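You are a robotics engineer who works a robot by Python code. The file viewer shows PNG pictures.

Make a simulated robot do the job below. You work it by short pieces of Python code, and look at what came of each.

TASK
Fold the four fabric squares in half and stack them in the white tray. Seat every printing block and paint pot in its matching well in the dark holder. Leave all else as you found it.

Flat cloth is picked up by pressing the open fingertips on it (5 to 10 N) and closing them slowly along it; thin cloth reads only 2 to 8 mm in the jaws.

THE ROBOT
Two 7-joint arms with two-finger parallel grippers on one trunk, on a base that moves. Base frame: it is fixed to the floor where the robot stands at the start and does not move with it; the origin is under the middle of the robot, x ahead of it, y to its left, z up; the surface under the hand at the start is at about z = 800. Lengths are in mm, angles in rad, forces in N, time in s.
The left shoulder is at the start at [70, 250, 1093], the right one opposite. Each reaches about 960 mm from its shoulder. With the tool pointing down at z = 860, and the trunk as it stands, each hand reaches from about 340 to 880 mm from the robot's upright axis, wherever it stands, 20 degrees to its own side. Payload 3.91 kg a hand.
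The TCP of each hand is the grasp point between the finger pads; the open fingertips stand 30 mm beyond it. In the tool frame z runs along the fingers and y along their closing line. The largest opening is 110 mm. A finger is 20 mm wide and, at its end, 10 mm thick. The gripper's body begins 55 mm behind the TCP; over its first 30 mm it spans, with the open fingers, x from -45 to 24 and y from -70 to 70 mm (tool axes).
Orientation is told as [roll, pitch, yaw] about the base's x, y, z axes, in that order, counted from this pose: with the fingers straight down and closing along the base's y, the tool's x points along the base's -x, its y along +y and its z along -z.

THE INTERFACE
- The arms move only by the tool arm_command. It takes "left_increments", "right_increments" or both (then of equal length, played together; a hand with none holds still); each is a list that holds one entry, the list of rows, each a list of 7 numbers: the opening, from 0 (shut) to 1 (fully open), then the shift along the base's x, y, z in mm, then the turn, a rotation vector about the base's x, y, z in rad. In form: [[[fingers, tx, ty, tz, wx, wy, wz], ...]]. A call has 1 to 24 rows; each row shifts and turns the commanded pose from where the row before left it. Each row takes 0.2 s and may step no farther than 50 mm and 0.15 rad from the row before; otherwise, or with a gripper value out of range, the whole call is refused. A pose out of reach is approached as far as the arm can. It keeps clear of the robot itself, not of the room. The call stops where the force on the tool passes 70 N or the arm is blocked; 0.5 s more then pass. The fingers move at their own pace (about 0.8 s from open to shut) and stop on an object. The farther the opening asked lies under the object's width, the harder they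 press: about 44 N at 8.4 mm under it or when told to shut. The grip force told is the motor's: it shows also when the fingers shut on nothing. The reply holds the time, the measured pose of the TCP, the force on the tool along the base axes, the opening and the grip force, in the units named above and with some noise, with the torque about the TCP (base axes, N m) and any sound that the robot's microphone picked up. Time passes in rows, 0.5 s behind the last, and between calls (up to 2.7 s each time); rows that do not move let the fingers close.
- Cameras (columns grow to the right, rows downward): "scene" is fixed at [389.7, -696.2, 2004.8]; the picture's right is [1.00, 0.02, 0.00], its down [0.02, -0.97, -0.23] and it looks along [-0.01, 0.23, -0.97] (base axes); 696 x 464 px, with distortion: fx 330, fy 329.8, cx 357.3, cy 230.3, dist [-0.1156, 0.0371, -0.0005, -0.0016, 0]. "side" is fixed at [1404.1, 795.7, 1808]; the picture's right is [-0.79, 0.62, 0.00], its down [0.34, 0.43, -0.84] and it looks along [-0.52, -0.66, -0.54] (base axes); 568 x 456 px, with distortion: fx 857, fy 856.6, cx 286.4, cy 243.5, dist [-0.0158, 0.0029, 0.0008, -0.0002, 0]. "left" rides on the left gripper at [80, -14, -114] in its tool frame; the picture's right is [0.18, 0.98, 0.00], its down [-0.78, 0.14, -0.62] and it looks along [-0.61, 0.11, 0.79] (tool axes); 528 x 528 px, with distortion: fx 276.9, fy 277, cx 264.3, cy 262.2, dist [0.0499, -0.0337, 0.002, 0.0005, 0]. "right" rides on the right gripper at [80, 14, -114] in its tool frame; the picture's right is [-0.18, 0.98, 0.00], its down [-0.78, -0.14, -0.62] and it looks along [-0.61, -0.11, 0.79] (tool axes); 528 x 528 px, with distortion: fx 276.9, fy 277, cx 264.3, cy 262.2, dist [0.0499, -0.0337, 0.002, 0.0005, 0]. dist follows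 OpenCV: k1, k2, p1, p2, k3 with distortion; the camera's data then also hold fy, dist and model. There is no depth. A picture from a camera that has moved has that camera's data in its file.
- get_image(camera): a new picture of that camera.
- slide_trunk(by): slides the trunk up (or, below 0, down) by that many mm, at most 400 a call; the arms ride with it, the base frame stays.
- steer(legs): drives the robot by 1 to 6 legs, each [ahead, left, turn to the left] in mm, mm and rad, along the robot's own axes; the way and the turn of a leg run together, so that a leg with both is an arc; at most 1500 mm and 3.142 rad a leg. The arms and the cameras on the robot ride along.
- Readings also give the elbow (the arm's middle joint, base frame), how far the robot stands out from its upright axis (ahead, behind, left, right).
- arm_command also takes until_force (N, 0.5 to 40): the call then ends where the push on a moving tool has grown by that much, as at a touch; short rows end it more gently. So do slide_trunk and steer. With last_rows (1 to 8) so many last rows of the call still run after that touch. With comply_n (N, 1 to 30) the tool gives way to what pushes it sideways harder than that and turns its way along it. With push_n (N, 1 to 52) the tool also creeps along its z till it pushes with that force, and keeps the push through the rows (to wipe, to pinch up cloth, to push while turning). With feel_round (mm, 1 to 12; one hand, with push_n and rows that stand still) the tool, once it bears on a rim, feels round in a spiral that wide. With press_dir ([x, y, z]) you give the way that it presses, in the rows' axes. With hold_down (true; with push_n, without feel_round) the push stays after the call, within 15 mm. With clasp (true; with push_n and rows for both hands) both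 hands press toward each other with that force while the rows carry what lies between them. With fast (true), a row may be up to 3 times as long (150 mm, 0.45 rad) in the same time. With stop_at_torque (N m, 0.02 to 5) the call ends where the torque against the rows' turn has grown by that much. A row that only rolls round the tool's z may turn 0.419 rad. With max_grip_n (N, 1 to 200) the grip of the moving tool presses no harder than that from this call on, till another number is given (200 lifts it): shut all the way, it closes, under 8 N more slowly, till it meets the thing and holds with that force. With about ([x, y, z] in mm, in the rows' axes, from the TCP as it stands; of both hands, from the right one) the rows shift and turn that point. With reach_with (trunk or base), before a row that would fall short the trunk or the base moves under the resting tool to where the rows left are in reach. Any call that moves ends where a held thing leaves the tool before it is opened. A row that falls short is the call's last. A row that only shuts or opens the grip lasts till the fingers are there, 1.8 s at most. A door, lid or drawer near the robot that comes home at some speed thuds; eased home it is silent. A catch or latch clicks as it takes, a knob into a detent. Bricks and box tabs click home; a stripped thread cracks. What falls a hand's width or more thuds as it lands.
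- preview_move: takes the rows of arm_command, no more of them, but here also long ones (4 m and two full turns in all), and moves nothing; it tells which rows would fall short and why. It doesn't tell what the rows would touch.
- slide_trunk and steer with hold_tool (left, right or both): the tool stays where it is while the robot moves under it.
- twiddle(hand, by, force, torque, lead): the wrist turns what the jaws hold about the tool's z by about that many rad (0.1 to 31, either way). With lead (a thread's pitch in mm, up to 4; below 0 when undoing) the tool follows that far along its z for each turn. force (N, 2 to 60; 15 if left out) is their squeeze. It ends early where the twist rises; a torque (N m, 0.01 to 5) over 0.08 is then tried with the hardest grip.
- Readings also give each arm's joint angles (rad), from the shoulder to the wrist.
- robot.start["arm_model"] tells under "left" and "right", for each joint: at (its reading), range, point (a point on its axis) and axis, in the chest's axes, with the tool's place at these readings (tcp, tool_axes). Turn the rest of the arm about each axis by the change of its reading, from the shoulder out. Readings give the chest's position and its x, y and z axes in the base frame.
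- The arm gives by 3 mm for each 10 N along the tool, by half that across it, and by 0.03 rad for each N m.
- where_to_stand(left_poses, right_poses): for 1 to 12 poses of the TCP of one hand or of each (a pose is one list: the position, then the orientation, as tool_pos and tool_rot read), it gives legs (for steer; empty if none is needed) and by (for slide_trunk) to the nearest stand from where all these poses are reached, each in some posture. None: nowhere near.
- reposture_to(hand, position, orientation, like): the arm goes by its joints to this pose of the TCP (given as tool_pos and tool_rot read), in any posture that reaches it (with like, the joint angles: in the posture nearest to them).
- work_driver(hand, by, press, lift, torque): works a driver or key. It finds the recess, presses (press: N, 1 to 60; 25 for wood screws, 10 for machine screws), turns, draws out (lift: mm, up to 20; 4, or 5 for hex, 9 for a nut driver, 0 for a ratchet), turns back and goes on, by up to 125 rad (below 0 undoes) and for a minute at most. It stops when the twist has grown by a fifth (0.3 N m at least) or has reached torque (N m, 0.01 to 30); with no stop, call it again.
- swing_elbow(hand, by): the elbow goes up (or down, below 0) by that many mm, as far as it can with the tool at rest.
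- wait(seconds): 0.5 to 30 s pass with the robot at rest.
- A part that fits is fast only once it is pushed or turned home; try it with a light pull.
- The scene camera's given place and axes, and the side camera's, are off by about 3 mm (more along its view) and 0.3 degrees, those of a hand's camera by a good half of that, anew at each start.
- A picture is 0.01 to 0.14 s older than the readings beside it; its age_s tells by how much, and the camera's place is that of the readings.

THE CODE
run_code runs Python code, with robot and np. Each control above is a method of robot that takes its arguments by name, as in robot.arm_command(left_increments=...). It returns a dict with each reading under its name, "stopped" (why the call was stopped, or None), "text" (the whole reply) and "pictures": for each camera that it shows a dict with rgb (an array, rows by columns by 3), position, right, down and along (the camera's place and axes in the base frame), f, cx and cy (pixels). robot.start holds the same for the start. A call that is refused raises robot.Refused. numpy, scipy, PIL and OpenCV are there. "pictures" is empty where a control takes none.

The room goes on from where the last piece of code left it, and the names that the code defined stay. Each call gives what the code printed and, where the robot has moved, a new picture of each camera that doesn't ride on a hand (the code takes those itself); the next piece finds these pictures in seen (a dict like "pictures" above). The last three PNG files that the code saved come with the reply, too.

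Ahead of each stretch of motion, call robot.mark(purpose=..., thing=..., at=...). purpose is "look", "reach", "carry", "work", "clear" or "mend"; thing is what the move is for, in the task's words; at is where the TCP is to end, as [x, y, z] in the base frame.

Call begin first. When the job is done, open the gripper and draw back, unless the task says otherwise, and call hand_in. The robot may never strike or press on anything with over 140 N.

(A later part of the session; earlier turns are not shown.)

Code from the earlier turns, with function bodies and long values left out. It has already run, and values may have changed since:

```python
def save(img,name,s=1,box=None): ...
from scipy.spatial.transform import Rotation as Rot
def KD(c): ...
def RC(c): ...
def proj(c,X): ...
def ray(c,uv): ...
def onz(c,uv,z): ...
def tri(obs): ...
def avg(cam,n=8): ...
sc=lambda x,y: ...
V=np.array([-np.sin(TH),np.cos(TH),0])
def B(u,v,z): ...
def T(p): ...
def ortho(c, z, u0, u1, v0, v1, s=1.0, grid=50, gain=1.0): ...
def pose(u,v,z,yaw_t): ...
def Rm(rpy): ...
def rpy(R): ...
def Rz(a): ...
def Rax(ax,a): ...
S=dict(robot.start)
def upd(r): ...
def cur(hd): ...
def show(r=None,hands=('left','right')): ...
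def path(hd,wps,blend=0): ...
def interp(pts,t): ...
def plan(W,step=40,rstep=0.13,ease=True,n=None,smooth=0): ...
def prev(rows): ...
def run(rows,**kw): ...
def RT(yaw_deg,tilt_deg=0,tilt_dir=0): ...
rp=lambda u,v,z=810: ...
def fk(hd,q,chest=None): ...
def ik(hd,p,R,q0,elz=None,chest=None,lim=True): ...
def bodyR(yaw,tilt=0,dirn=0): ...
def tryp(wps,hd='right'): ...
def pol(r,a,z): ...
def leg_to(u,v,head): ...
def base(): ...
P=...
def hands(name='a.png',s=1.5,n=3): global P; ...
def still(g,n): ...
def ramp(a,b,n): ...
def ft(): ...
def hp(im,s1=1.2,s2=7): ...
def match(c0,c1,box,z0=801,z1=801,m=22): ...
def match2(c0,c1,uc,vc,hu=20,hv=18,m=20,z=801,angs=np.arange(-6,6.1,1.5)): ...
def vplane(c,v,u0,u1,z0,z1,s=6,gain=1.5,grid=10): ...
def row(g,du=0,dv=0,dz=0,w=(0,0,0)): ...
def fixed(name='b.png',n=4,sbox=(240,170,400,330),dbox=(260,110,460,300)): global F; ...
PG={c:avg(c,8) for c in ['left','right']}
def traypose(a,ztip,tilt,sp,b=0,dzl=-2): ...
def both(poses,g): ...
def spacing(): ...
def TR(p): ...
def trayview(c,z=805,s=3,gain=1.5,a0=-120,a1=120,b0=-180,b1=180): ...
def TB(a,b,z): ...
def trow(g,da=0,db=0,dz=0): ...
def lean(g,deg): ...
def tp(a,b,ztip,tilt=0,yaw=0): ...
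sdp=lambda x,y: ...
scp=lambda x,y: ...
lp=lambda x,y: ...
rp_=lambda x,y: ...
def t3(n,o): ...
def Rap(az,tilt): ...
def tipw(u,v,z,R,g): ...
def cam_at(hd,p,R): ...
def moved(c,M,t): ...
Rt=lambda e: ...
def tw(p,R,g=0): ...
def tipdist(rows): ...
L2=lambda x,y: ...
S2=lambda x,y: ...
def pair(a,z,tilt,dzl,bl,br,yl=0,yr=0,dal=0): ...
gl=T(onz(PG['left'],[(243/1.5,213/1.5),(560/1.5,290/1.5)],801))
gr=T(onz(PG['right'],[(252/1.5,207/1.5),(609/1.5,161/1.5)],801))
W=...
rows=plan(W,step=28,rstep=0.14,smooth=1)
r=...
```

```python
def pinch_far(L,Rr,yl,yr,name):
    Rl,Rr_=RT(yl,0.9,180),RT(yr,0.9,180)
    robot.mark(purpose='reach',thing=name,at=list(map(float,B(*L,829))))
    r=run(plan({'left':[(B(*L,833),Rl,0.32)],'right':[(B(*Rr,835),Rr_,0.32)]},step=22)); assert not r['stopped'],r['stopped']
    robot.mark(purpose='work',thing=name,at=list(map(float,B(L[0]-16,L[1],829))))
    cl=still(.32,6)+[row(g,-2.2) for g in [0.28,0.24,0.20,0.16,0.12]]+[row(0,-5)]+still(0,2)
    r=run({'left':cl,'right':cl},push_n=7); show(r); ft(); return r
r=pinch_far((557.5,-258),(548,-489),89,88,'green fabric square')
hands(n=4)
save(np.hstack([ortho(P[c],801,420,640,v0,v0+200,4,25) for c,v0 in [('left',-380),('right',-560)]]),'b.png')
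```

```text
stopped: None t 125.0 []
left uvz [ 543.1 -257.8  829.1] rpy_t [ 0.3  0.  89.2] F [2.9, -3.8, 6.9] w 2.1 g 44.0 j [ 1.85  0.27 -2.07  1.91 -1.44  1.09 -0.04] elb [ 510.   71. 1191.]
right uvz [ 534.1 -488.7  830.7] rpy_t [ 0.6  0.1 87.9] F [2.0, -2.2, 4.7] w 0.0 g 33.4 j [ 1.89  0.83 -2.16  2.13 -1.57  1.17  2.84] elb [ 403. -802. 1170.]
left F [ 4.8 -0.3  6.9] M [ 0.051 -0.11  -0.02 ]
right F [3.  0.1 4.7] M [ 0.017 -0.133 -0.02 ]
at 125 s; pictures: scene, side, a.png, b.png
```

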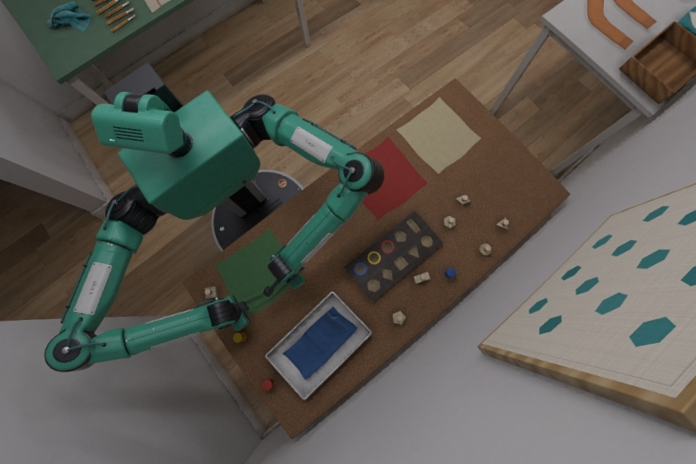

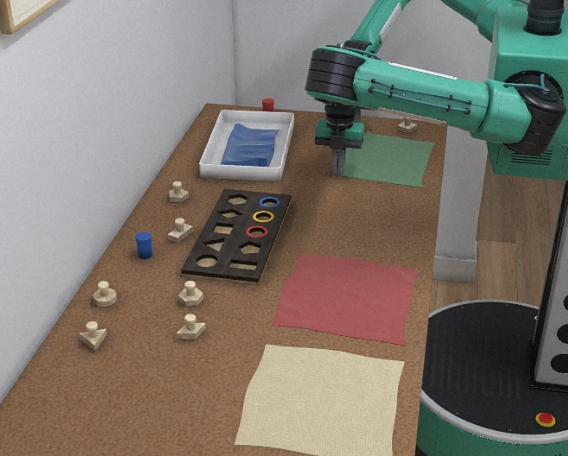

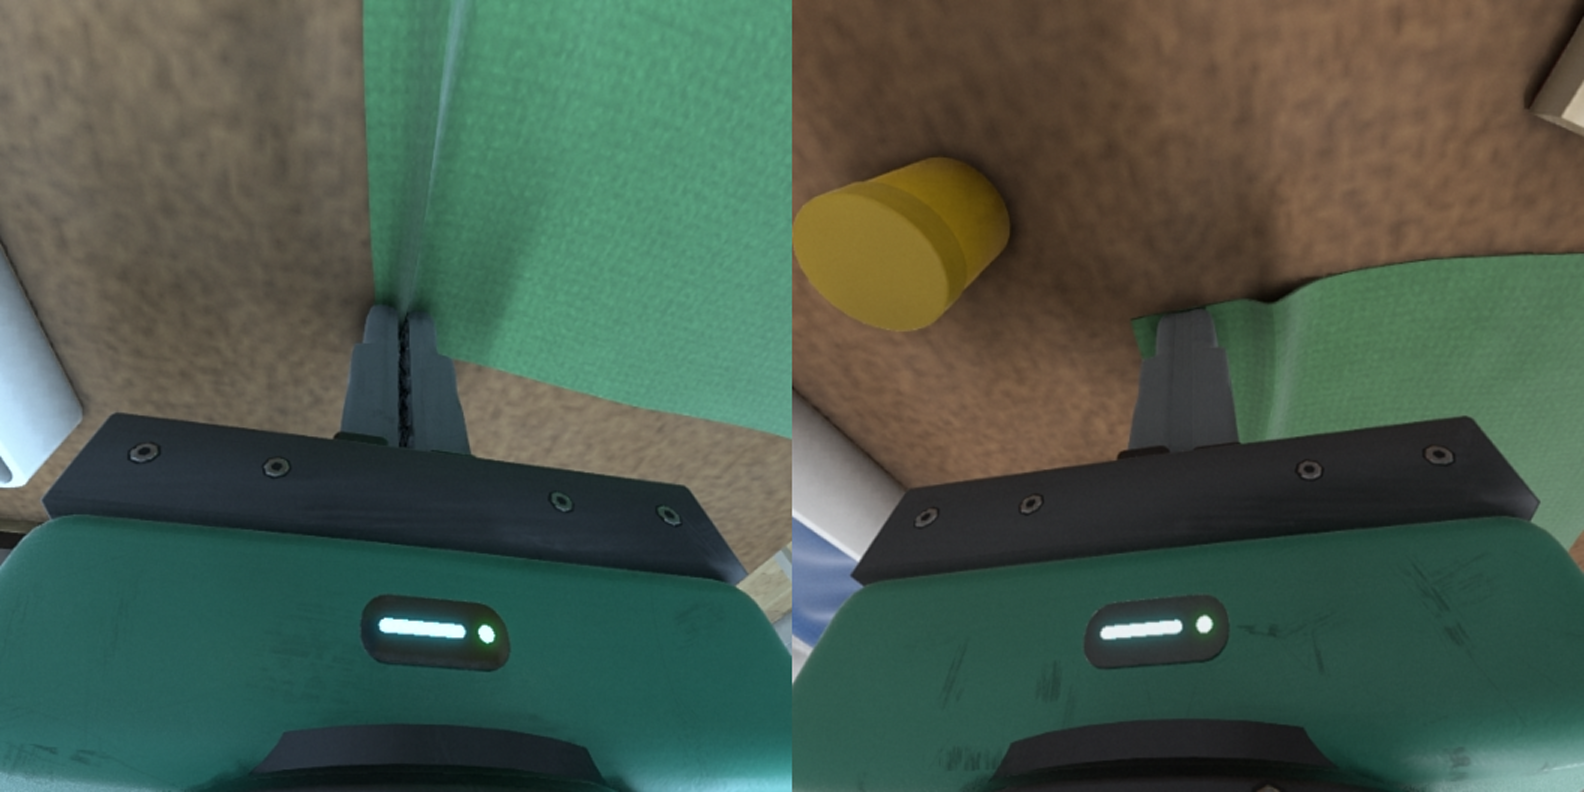

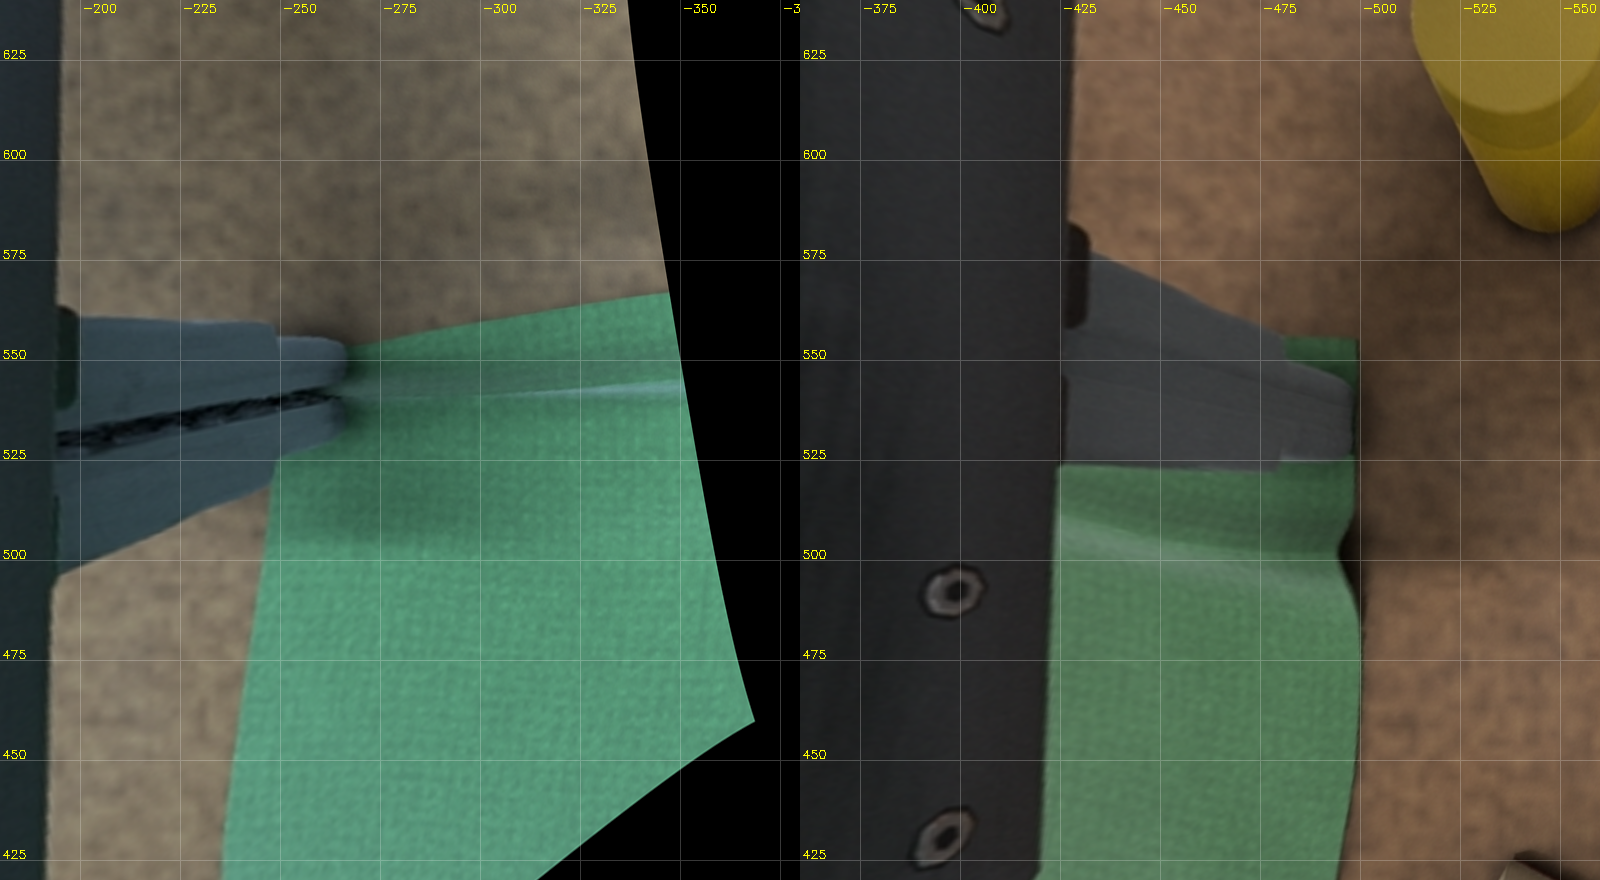

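```python
robot.mark(purpose='mend',thing='green fabric square',at=list(map(float,B(544,-489,830))))
r=run({'right':[row(0,5),row(0,6),row(0,5),row(0,0,0,6),row(0.2,-2,0,1),row(0.41,-2,0,0),row(0.41,-1,0,-1)]}); show(r,['right']); ft()
hands(n=4); save(ortho(P['right'],801,420,640,-560,-360,4,25),'b.png')
```

```text
stopped: None t 126.8 []
right uvz [ 543.6 -489.1  834.7] rpy_t [ 1.3  0.1 87.9] F [0.1, 0.3, 0.1] w 44.9 g 0.0 j [ 1.88  0.82 -2.14  2.1  -1.53  1.18  2.81] elb [ 405. -800. 1169.]
left F [1.1 0.4 7.2] M [ 0.038 -0.033 -0.02 ]
right F [-0.2  0.3  0.1] M [-0.027 -0.016 -0.01 ]
at 127 s; pictures: scene, side, a.png, b.png
```

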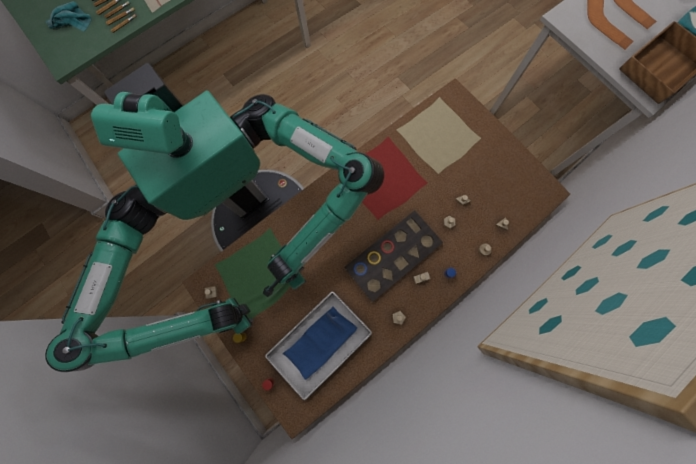

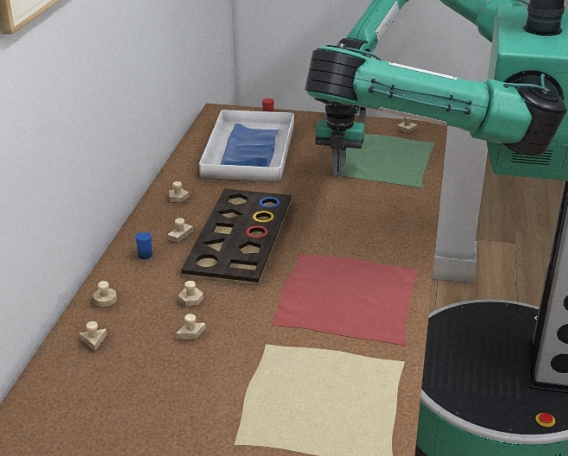

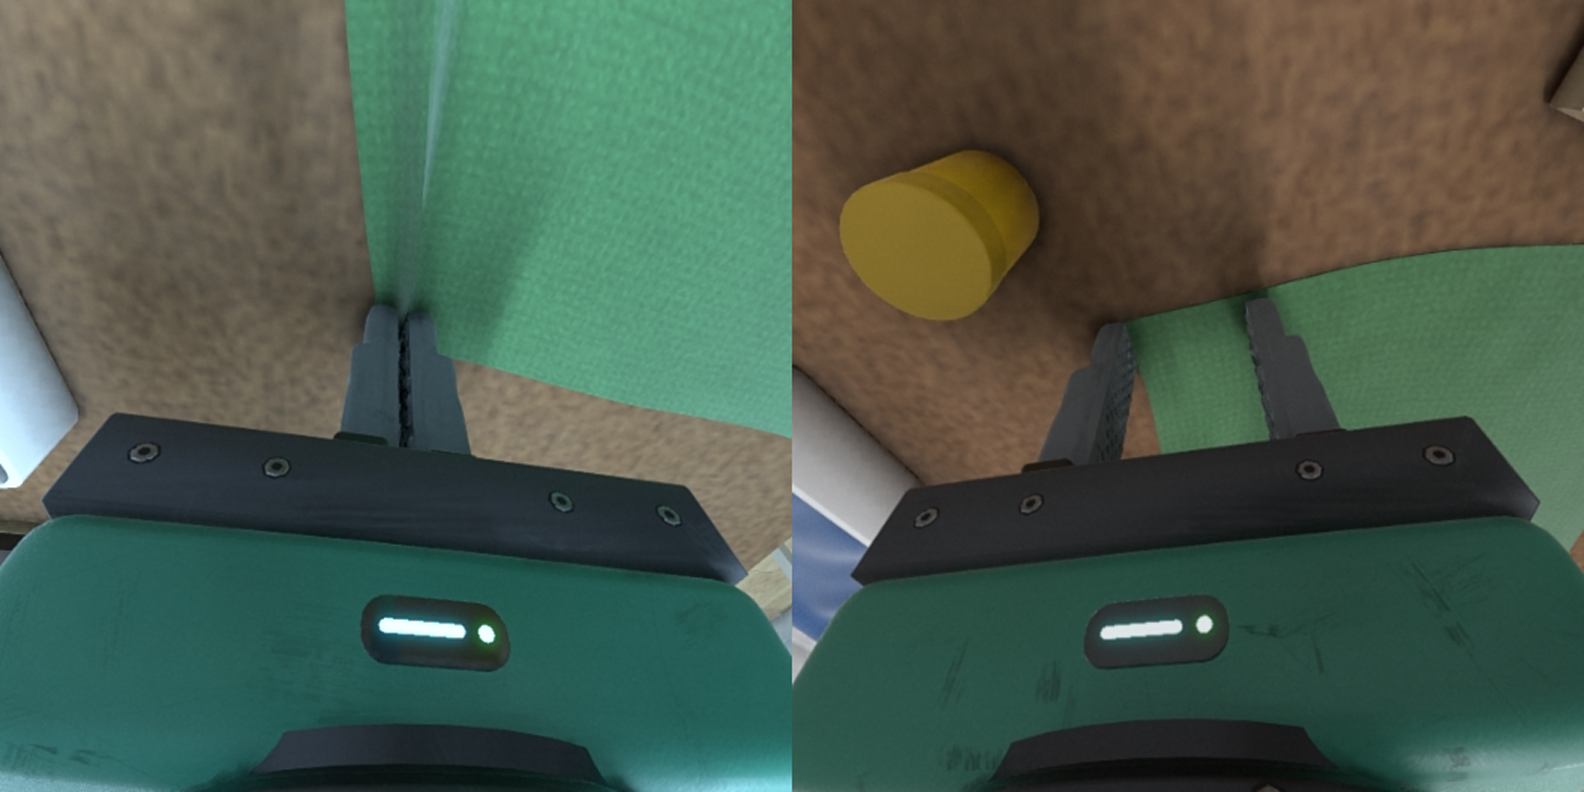

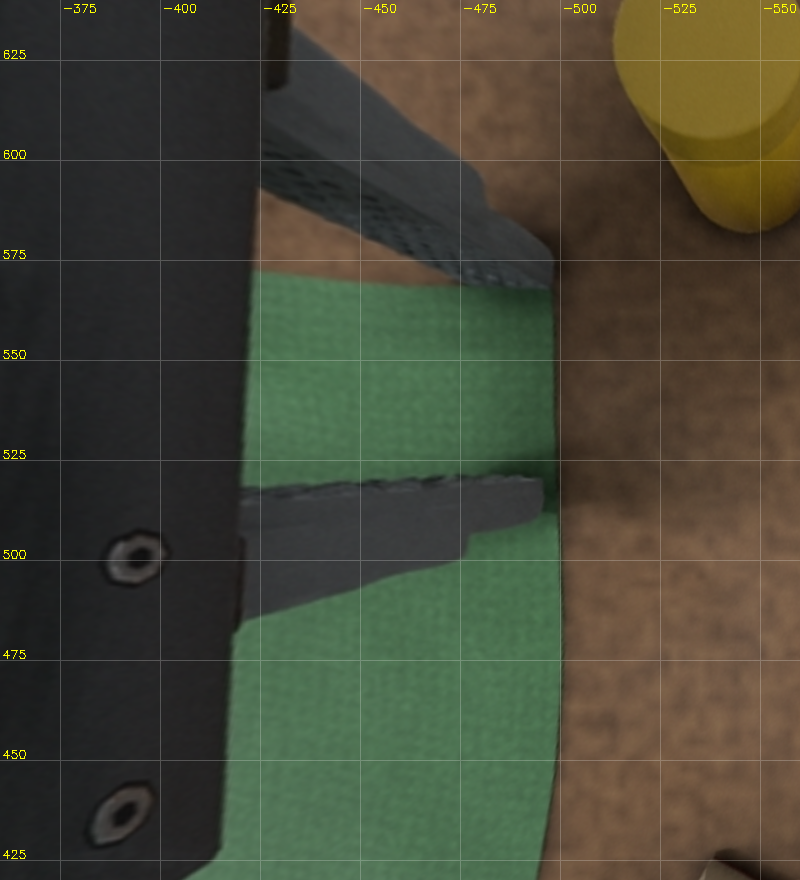

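```python
robot.mark(purpose='mend',thing='green fabric square',at=list(map(float,B(539.5,-488,830))))
r=run({'right':[row(0.41,-4,1,0,V*np.radians(-0.7))]+still(.41,6)},push_n=7); show(r,['right']); ft()
```

```text
stopped: None t 128.3 []
right uvz [ 539.4 -488.1  830.7] rpy_t [ 0.4  0.  87.9] F [-1.5, 0.3, 7.7] w 44.9 g 0.0 j [ 1.88  0.83 -2.15  2.12 -1.56  1.17  2.83] elb [ 404. -801. 1167.]
left F [2.3 0.  6.7] M [ 0.037 -0.018 -0.01 ]
right F [-1.2 -0.9  7.7] M [-0.048 -0.117 -0.04 ]
at 128 s; pictures: scene, side
```

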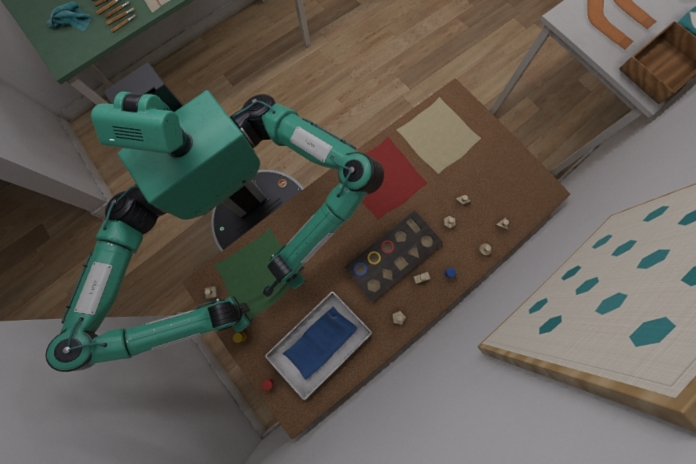

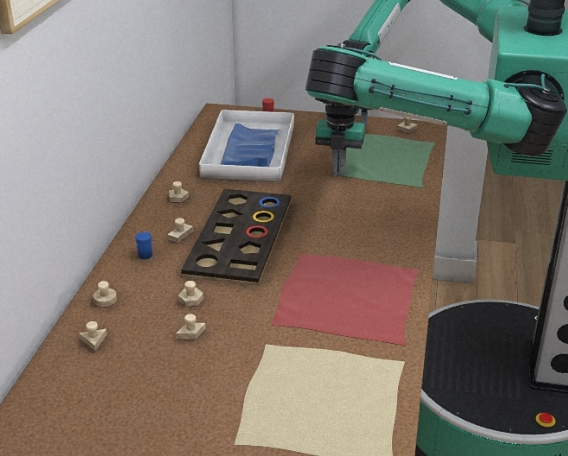

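```python
def lever(hd,z0=-0.016):
    F_=T(np.array(S[hd+'_wrist_force'])); M_=T(np.array(S[hd+'_wrist_torque'])); return round(float(-(M_[1]-z0+0.03*F_[0])/max(F_[2],1)*1000),1)
r=run({'right':[row(0.41,0.3,0,0,V*np.radians(-0.5))]+still(.41,2)},push_n=7); ft(); print(lever('right'))
if abs(lever('right'))<13:
    r=run({'right':ramp(0.41,0.12,7)+still(0,2)},push_n=7); show(r); ft()
    hands(n=4); save(ortho(P['right'],801,420,640,-560,-360,4,25),'b.png')
```

```text
left F [1.6 0.1 6.5] M [ 0.04  -0.061 -0.02 ]
right F [-0.4 -1.1  5.9] M [-0.046  0.039 -0.03 ]
-7.2
stopped: None t 132.7 []
left uvz [ 541.8 -257.9  829. ] rpy_t [ 0.5  0.  89.1] F [1.4, -2.0, 6.1] w 2.1 g 43.7 j [ 1.85  0.27 -2.07  1.91 -1.43  1.09 -0.05] elb [ 510.   71. 1190.]
right uvz [ 539.3 -487.3  830.5] rpy_t [-0.1  0.  88.2] F [-1.2, 1.9, 7.8] w 7.7 g 40.6 j [ 1.87  0.83 -2.14  2.12 -1.58  1.17  2.84] elb [ 404. -802. 1167.]
left F [ 2.4 -0.2  6.1] M [-0.005 -0.022 -0.01 ]
right F [-2.2  0.3  7.8] M [ 0.004  0.036 -0.02 ]
at 133 s; pictures: scene, side, a.png, b.png
```

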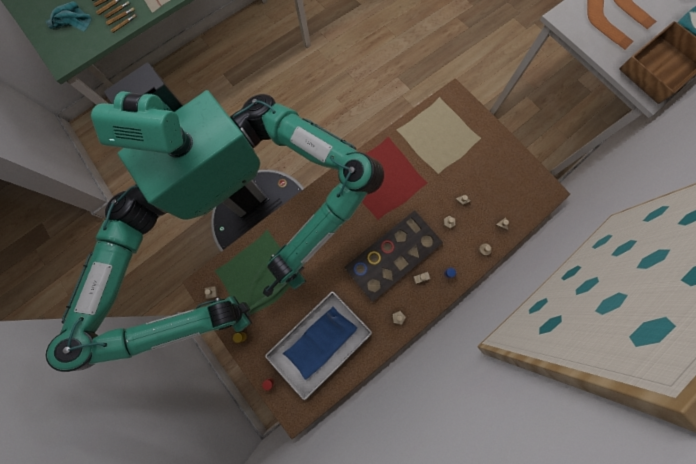

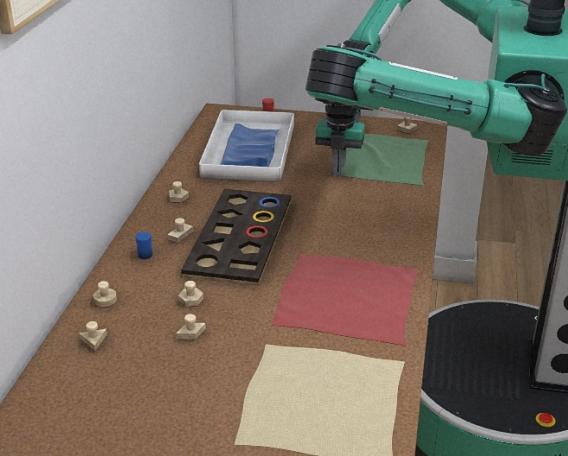

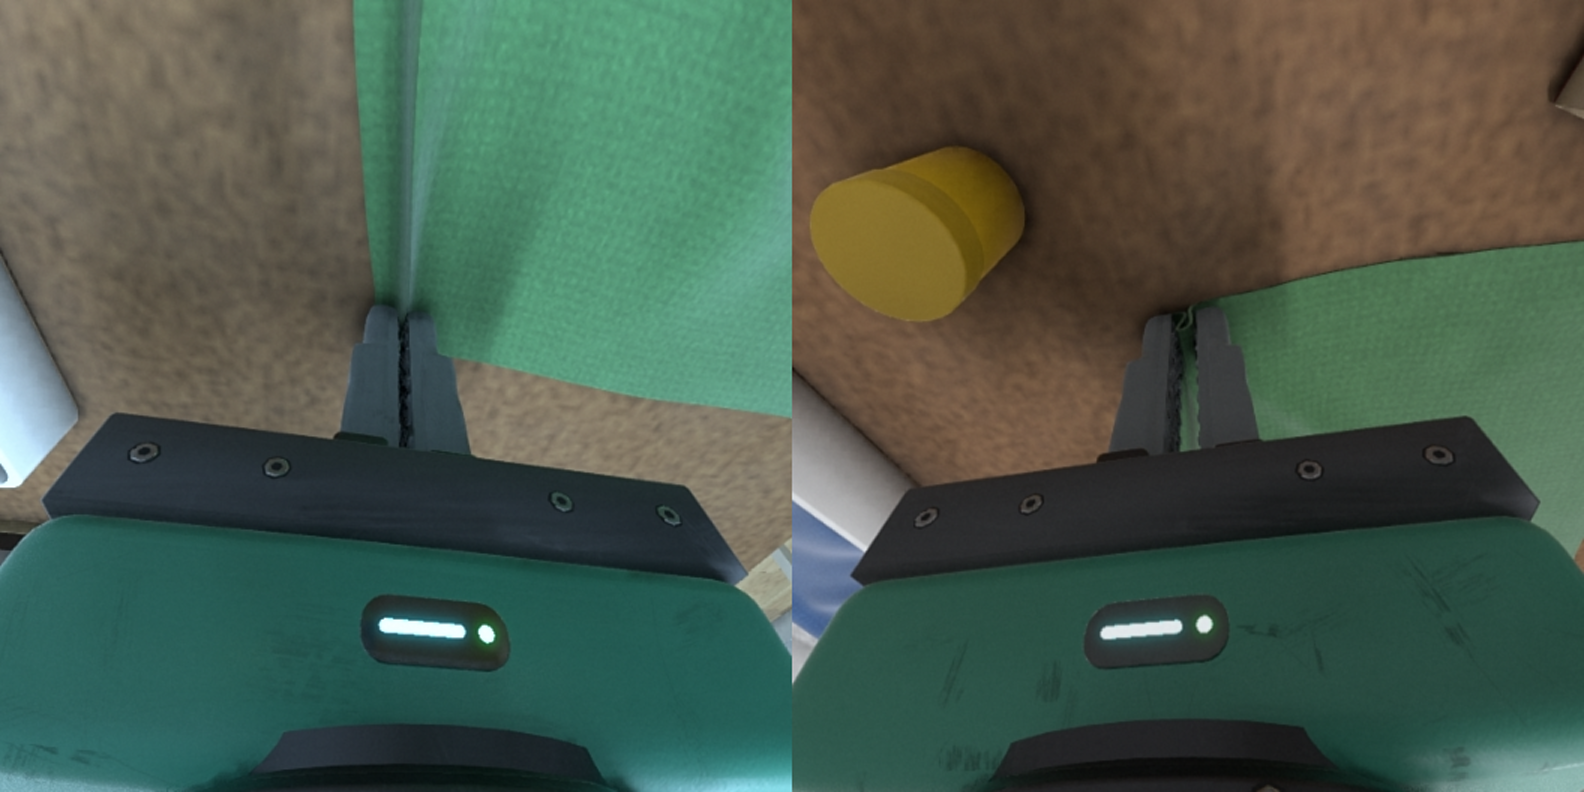

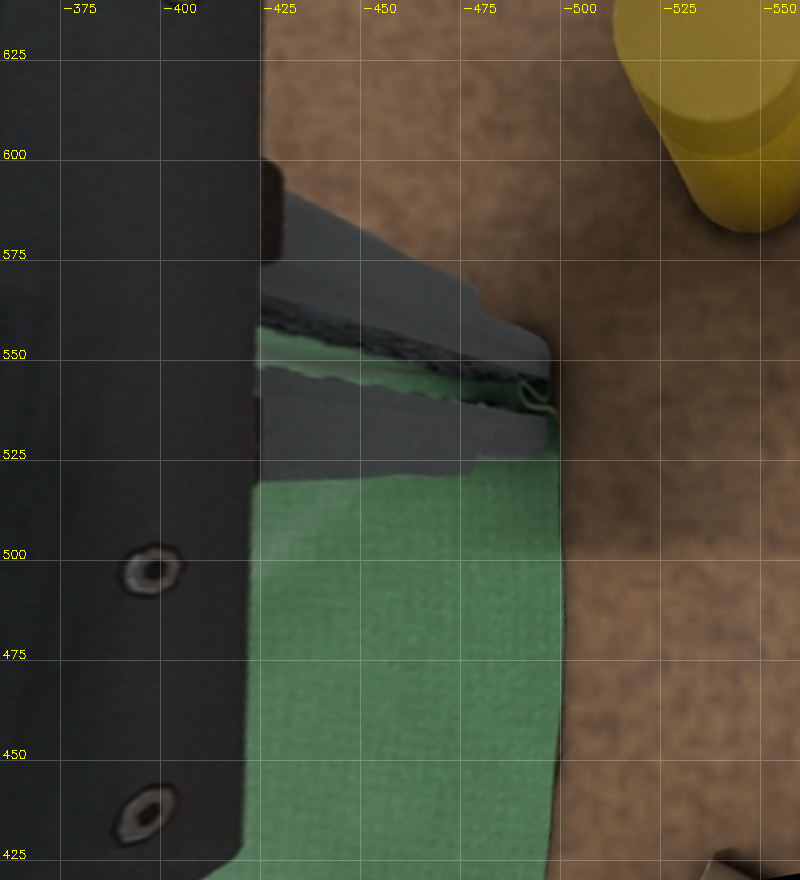

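```python
sc_=avg('scene',10); save(ortho(sc_,810,300,600,-560,-180,3,25,1.8),'c.png')
SP=spacing()-0.5; print(SP)
pl,Rl=cur('left'); pr,Rr=cur('right')
def mid(du,z,k):
    q=pair(0,z,0,-2,SP/2,-SP/2); out={}
    for hd,p0,R_ in (('left',pl,Rl),('right',pr,Rr)):
        R1=q[hd][1]; Rk=Rot.from_rotvec(Rot.from_matrix(R1@R_.T).as_rotvec()*k).as_matrix()@R_
        c0=(pl+pr)/2; c1=(q['left'][0]+q['right'][0])/2
        off=(p0-c0)*(1-k)+(q[hd][0]-c1)*k
        c=B(T(c0)[0]+du,T(c0)[1]*(1-k)+T(c1)[1]*k,z+30); out[hd]=(c+off,Rk)
    return out
ps=[mid(0,830,0),mid(5,960,0.3),mid(60,1055,0.7),pair(-30,1072,8,-2,SP/2,-SP/2),pair(55,1068,15,-2,SP/2,-SP/2),pair(68,1045,16,-2,SP/2,-SP/2)]
rows=plan(both(ps,0),step=30,smooth=2); print(len(rows['left']),tipdist(rows)); r=prev(rows)
if 'short' not in r['text']:
    robot.mark(purpose='carry',thing='green fabric square',at=list(map(float,ps[-1]['left'][0])))
    r=run(rows); show(r)
    for _ in range(10): robot.get_image(camera='side')
    hands(); fixed(sbox=(250,270,390,410),dbox=(160,0,350,200))
```

```text
228.91752330630717
20 [229. 229. 229. 229. 229. 229. 229. 229. 229. 229. 229. 229. 229. 229.
 229. 229. 229. 229. 229. 229.]
every row is in reach
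stopped: None t 137.3 []
left uvz [ 835.7 -221.7 1069.2] rpy_t [-15.4  -0.3  94.7] F [-0.9, -0.1, 0.6] w 2.1 g 44.6 j [ 1.98  0.14 -1.91  0.97 -1.3   1.4  -0.7 ] elb [ 502.   18. 1243.]
right uvz [ 856.  -450.2 1071.7] rpy_t [-16.   -0.1  94.9] F [-0.1, 0.7, 0.3] w 7.4 g 39.7 j [ 1.97  0.38 -1.9   1.03 -1.31  1.37  2.1 ] elb [ 482. -648. 1233.]
at 139 s; pictures: scene, side, c.png, a.png, b.png
```

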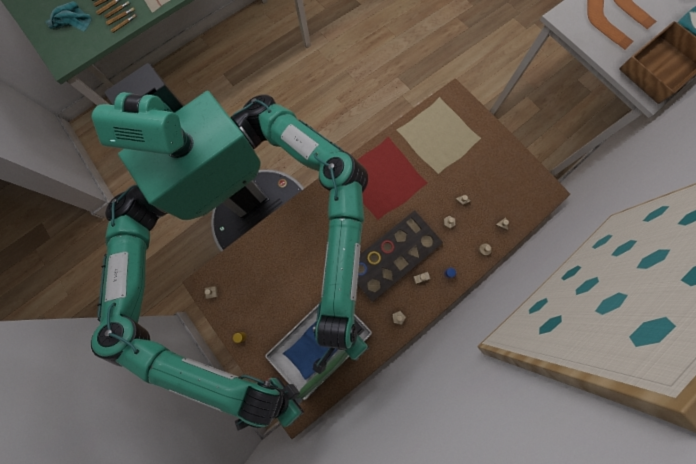

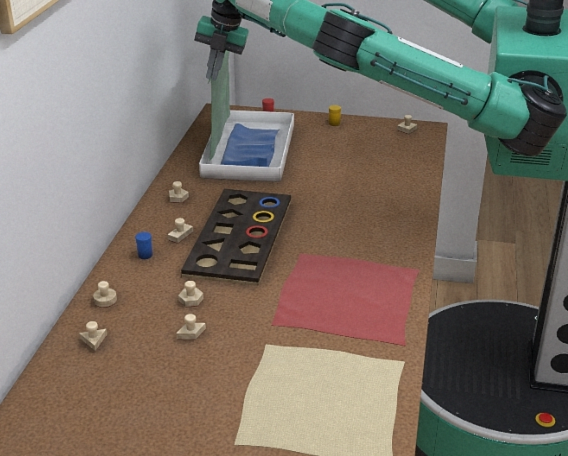

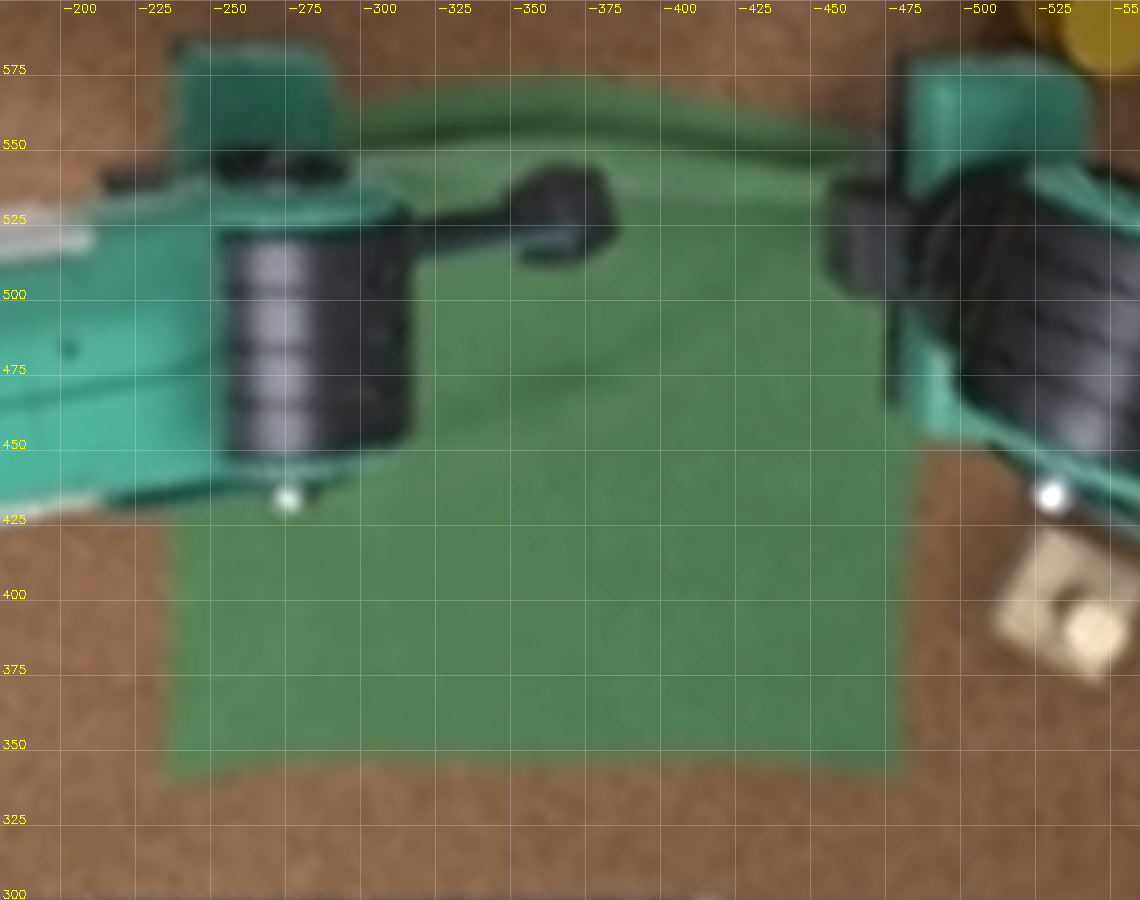

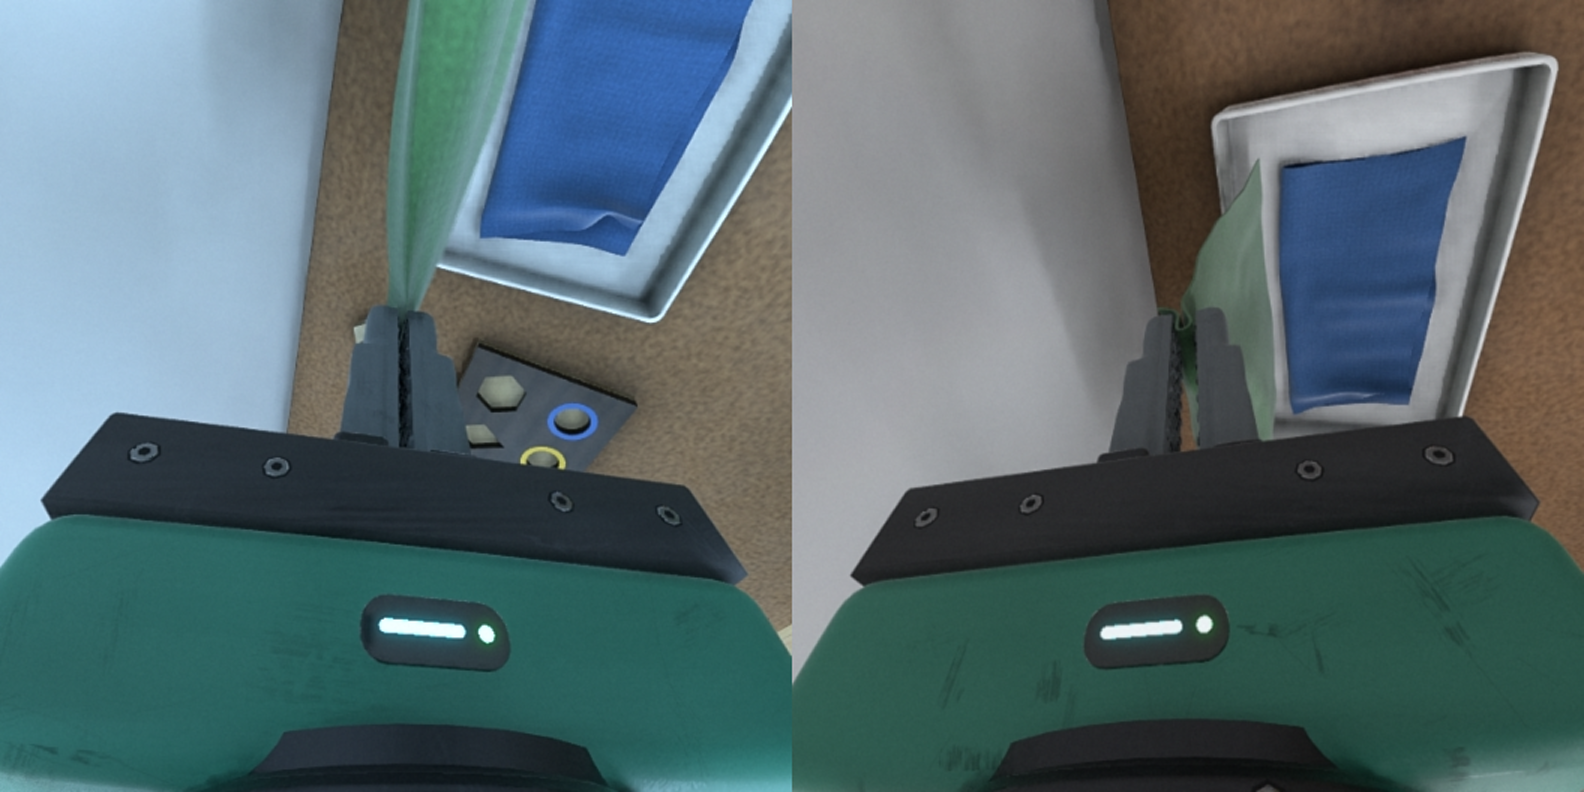

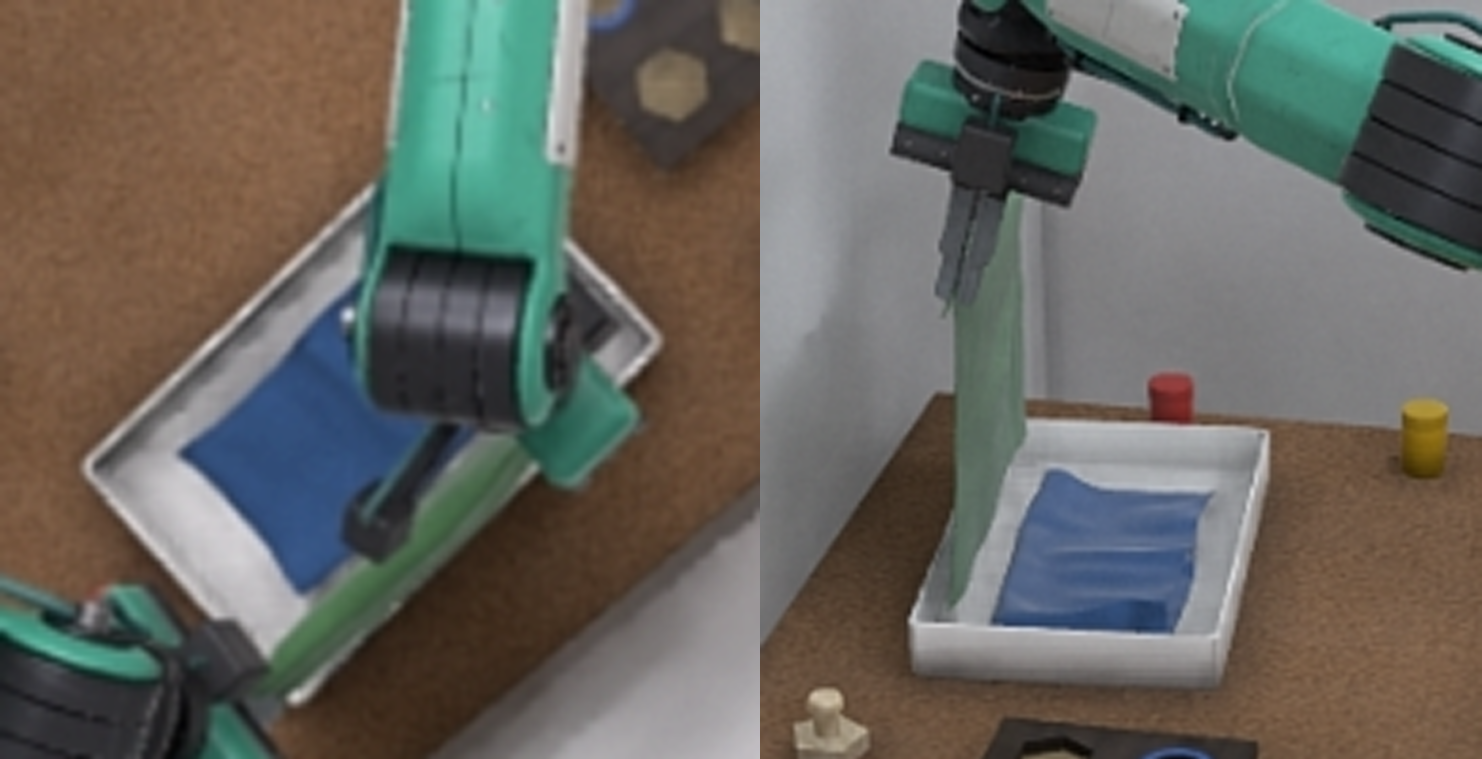

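```python
def pr_(a,z,tilt,b0=6): return pair(a,z,tilt,-2,b0+SP/2,b0-SP/2)
ps=[pr_(69,1028,15,4),pr_(58,1014,14),pr_(34,995,12),pr_(-20,946,6),pr_(-70,899,0)]
rows=plan(both(ps,0),step=14,smooth=1); print(len(rows['left']))
robot.mark(purpose='work',thing='green fabric square',at=list(map(float,ps[-1]['left'][0])))
r=run(rows); show(r); hands(); fixed(sbox=(250,270,390,410),dbox=(170,40,340,200))
save(np.hstack([trayview(P['left'],813,gain=1,b0=0,s=4),trayview(P['right'],813,b1=0,s=4,gain=1.2)]),'c.png')
```

```text
16
stopped: None t 142.6 []
left uvz [ 705.2 -227.1  926.4] rpy_t [ 0.  -0.1 95.1] F [-0.4, -0.6, 0.5] w 2.1 g 43.4 j [ 1.87  0.29 -1.95  1.44 -1.24  1.33 -0.42] elb [ 505.   78. 1201.]
right uvz [ 725.6 -455.6  928.2] rpy_t [ 0.3 -0.1 95. ] F [0.2, 0.3, 0.4] w 7.4 g 39.7 j [ 1.88  0.56 -1.98  1.49 -1.28  1.36  2.33] elb [ 465. -714. 1193.]
at 143 s; pictures: scene, side, a.png, b.png, c.png
```

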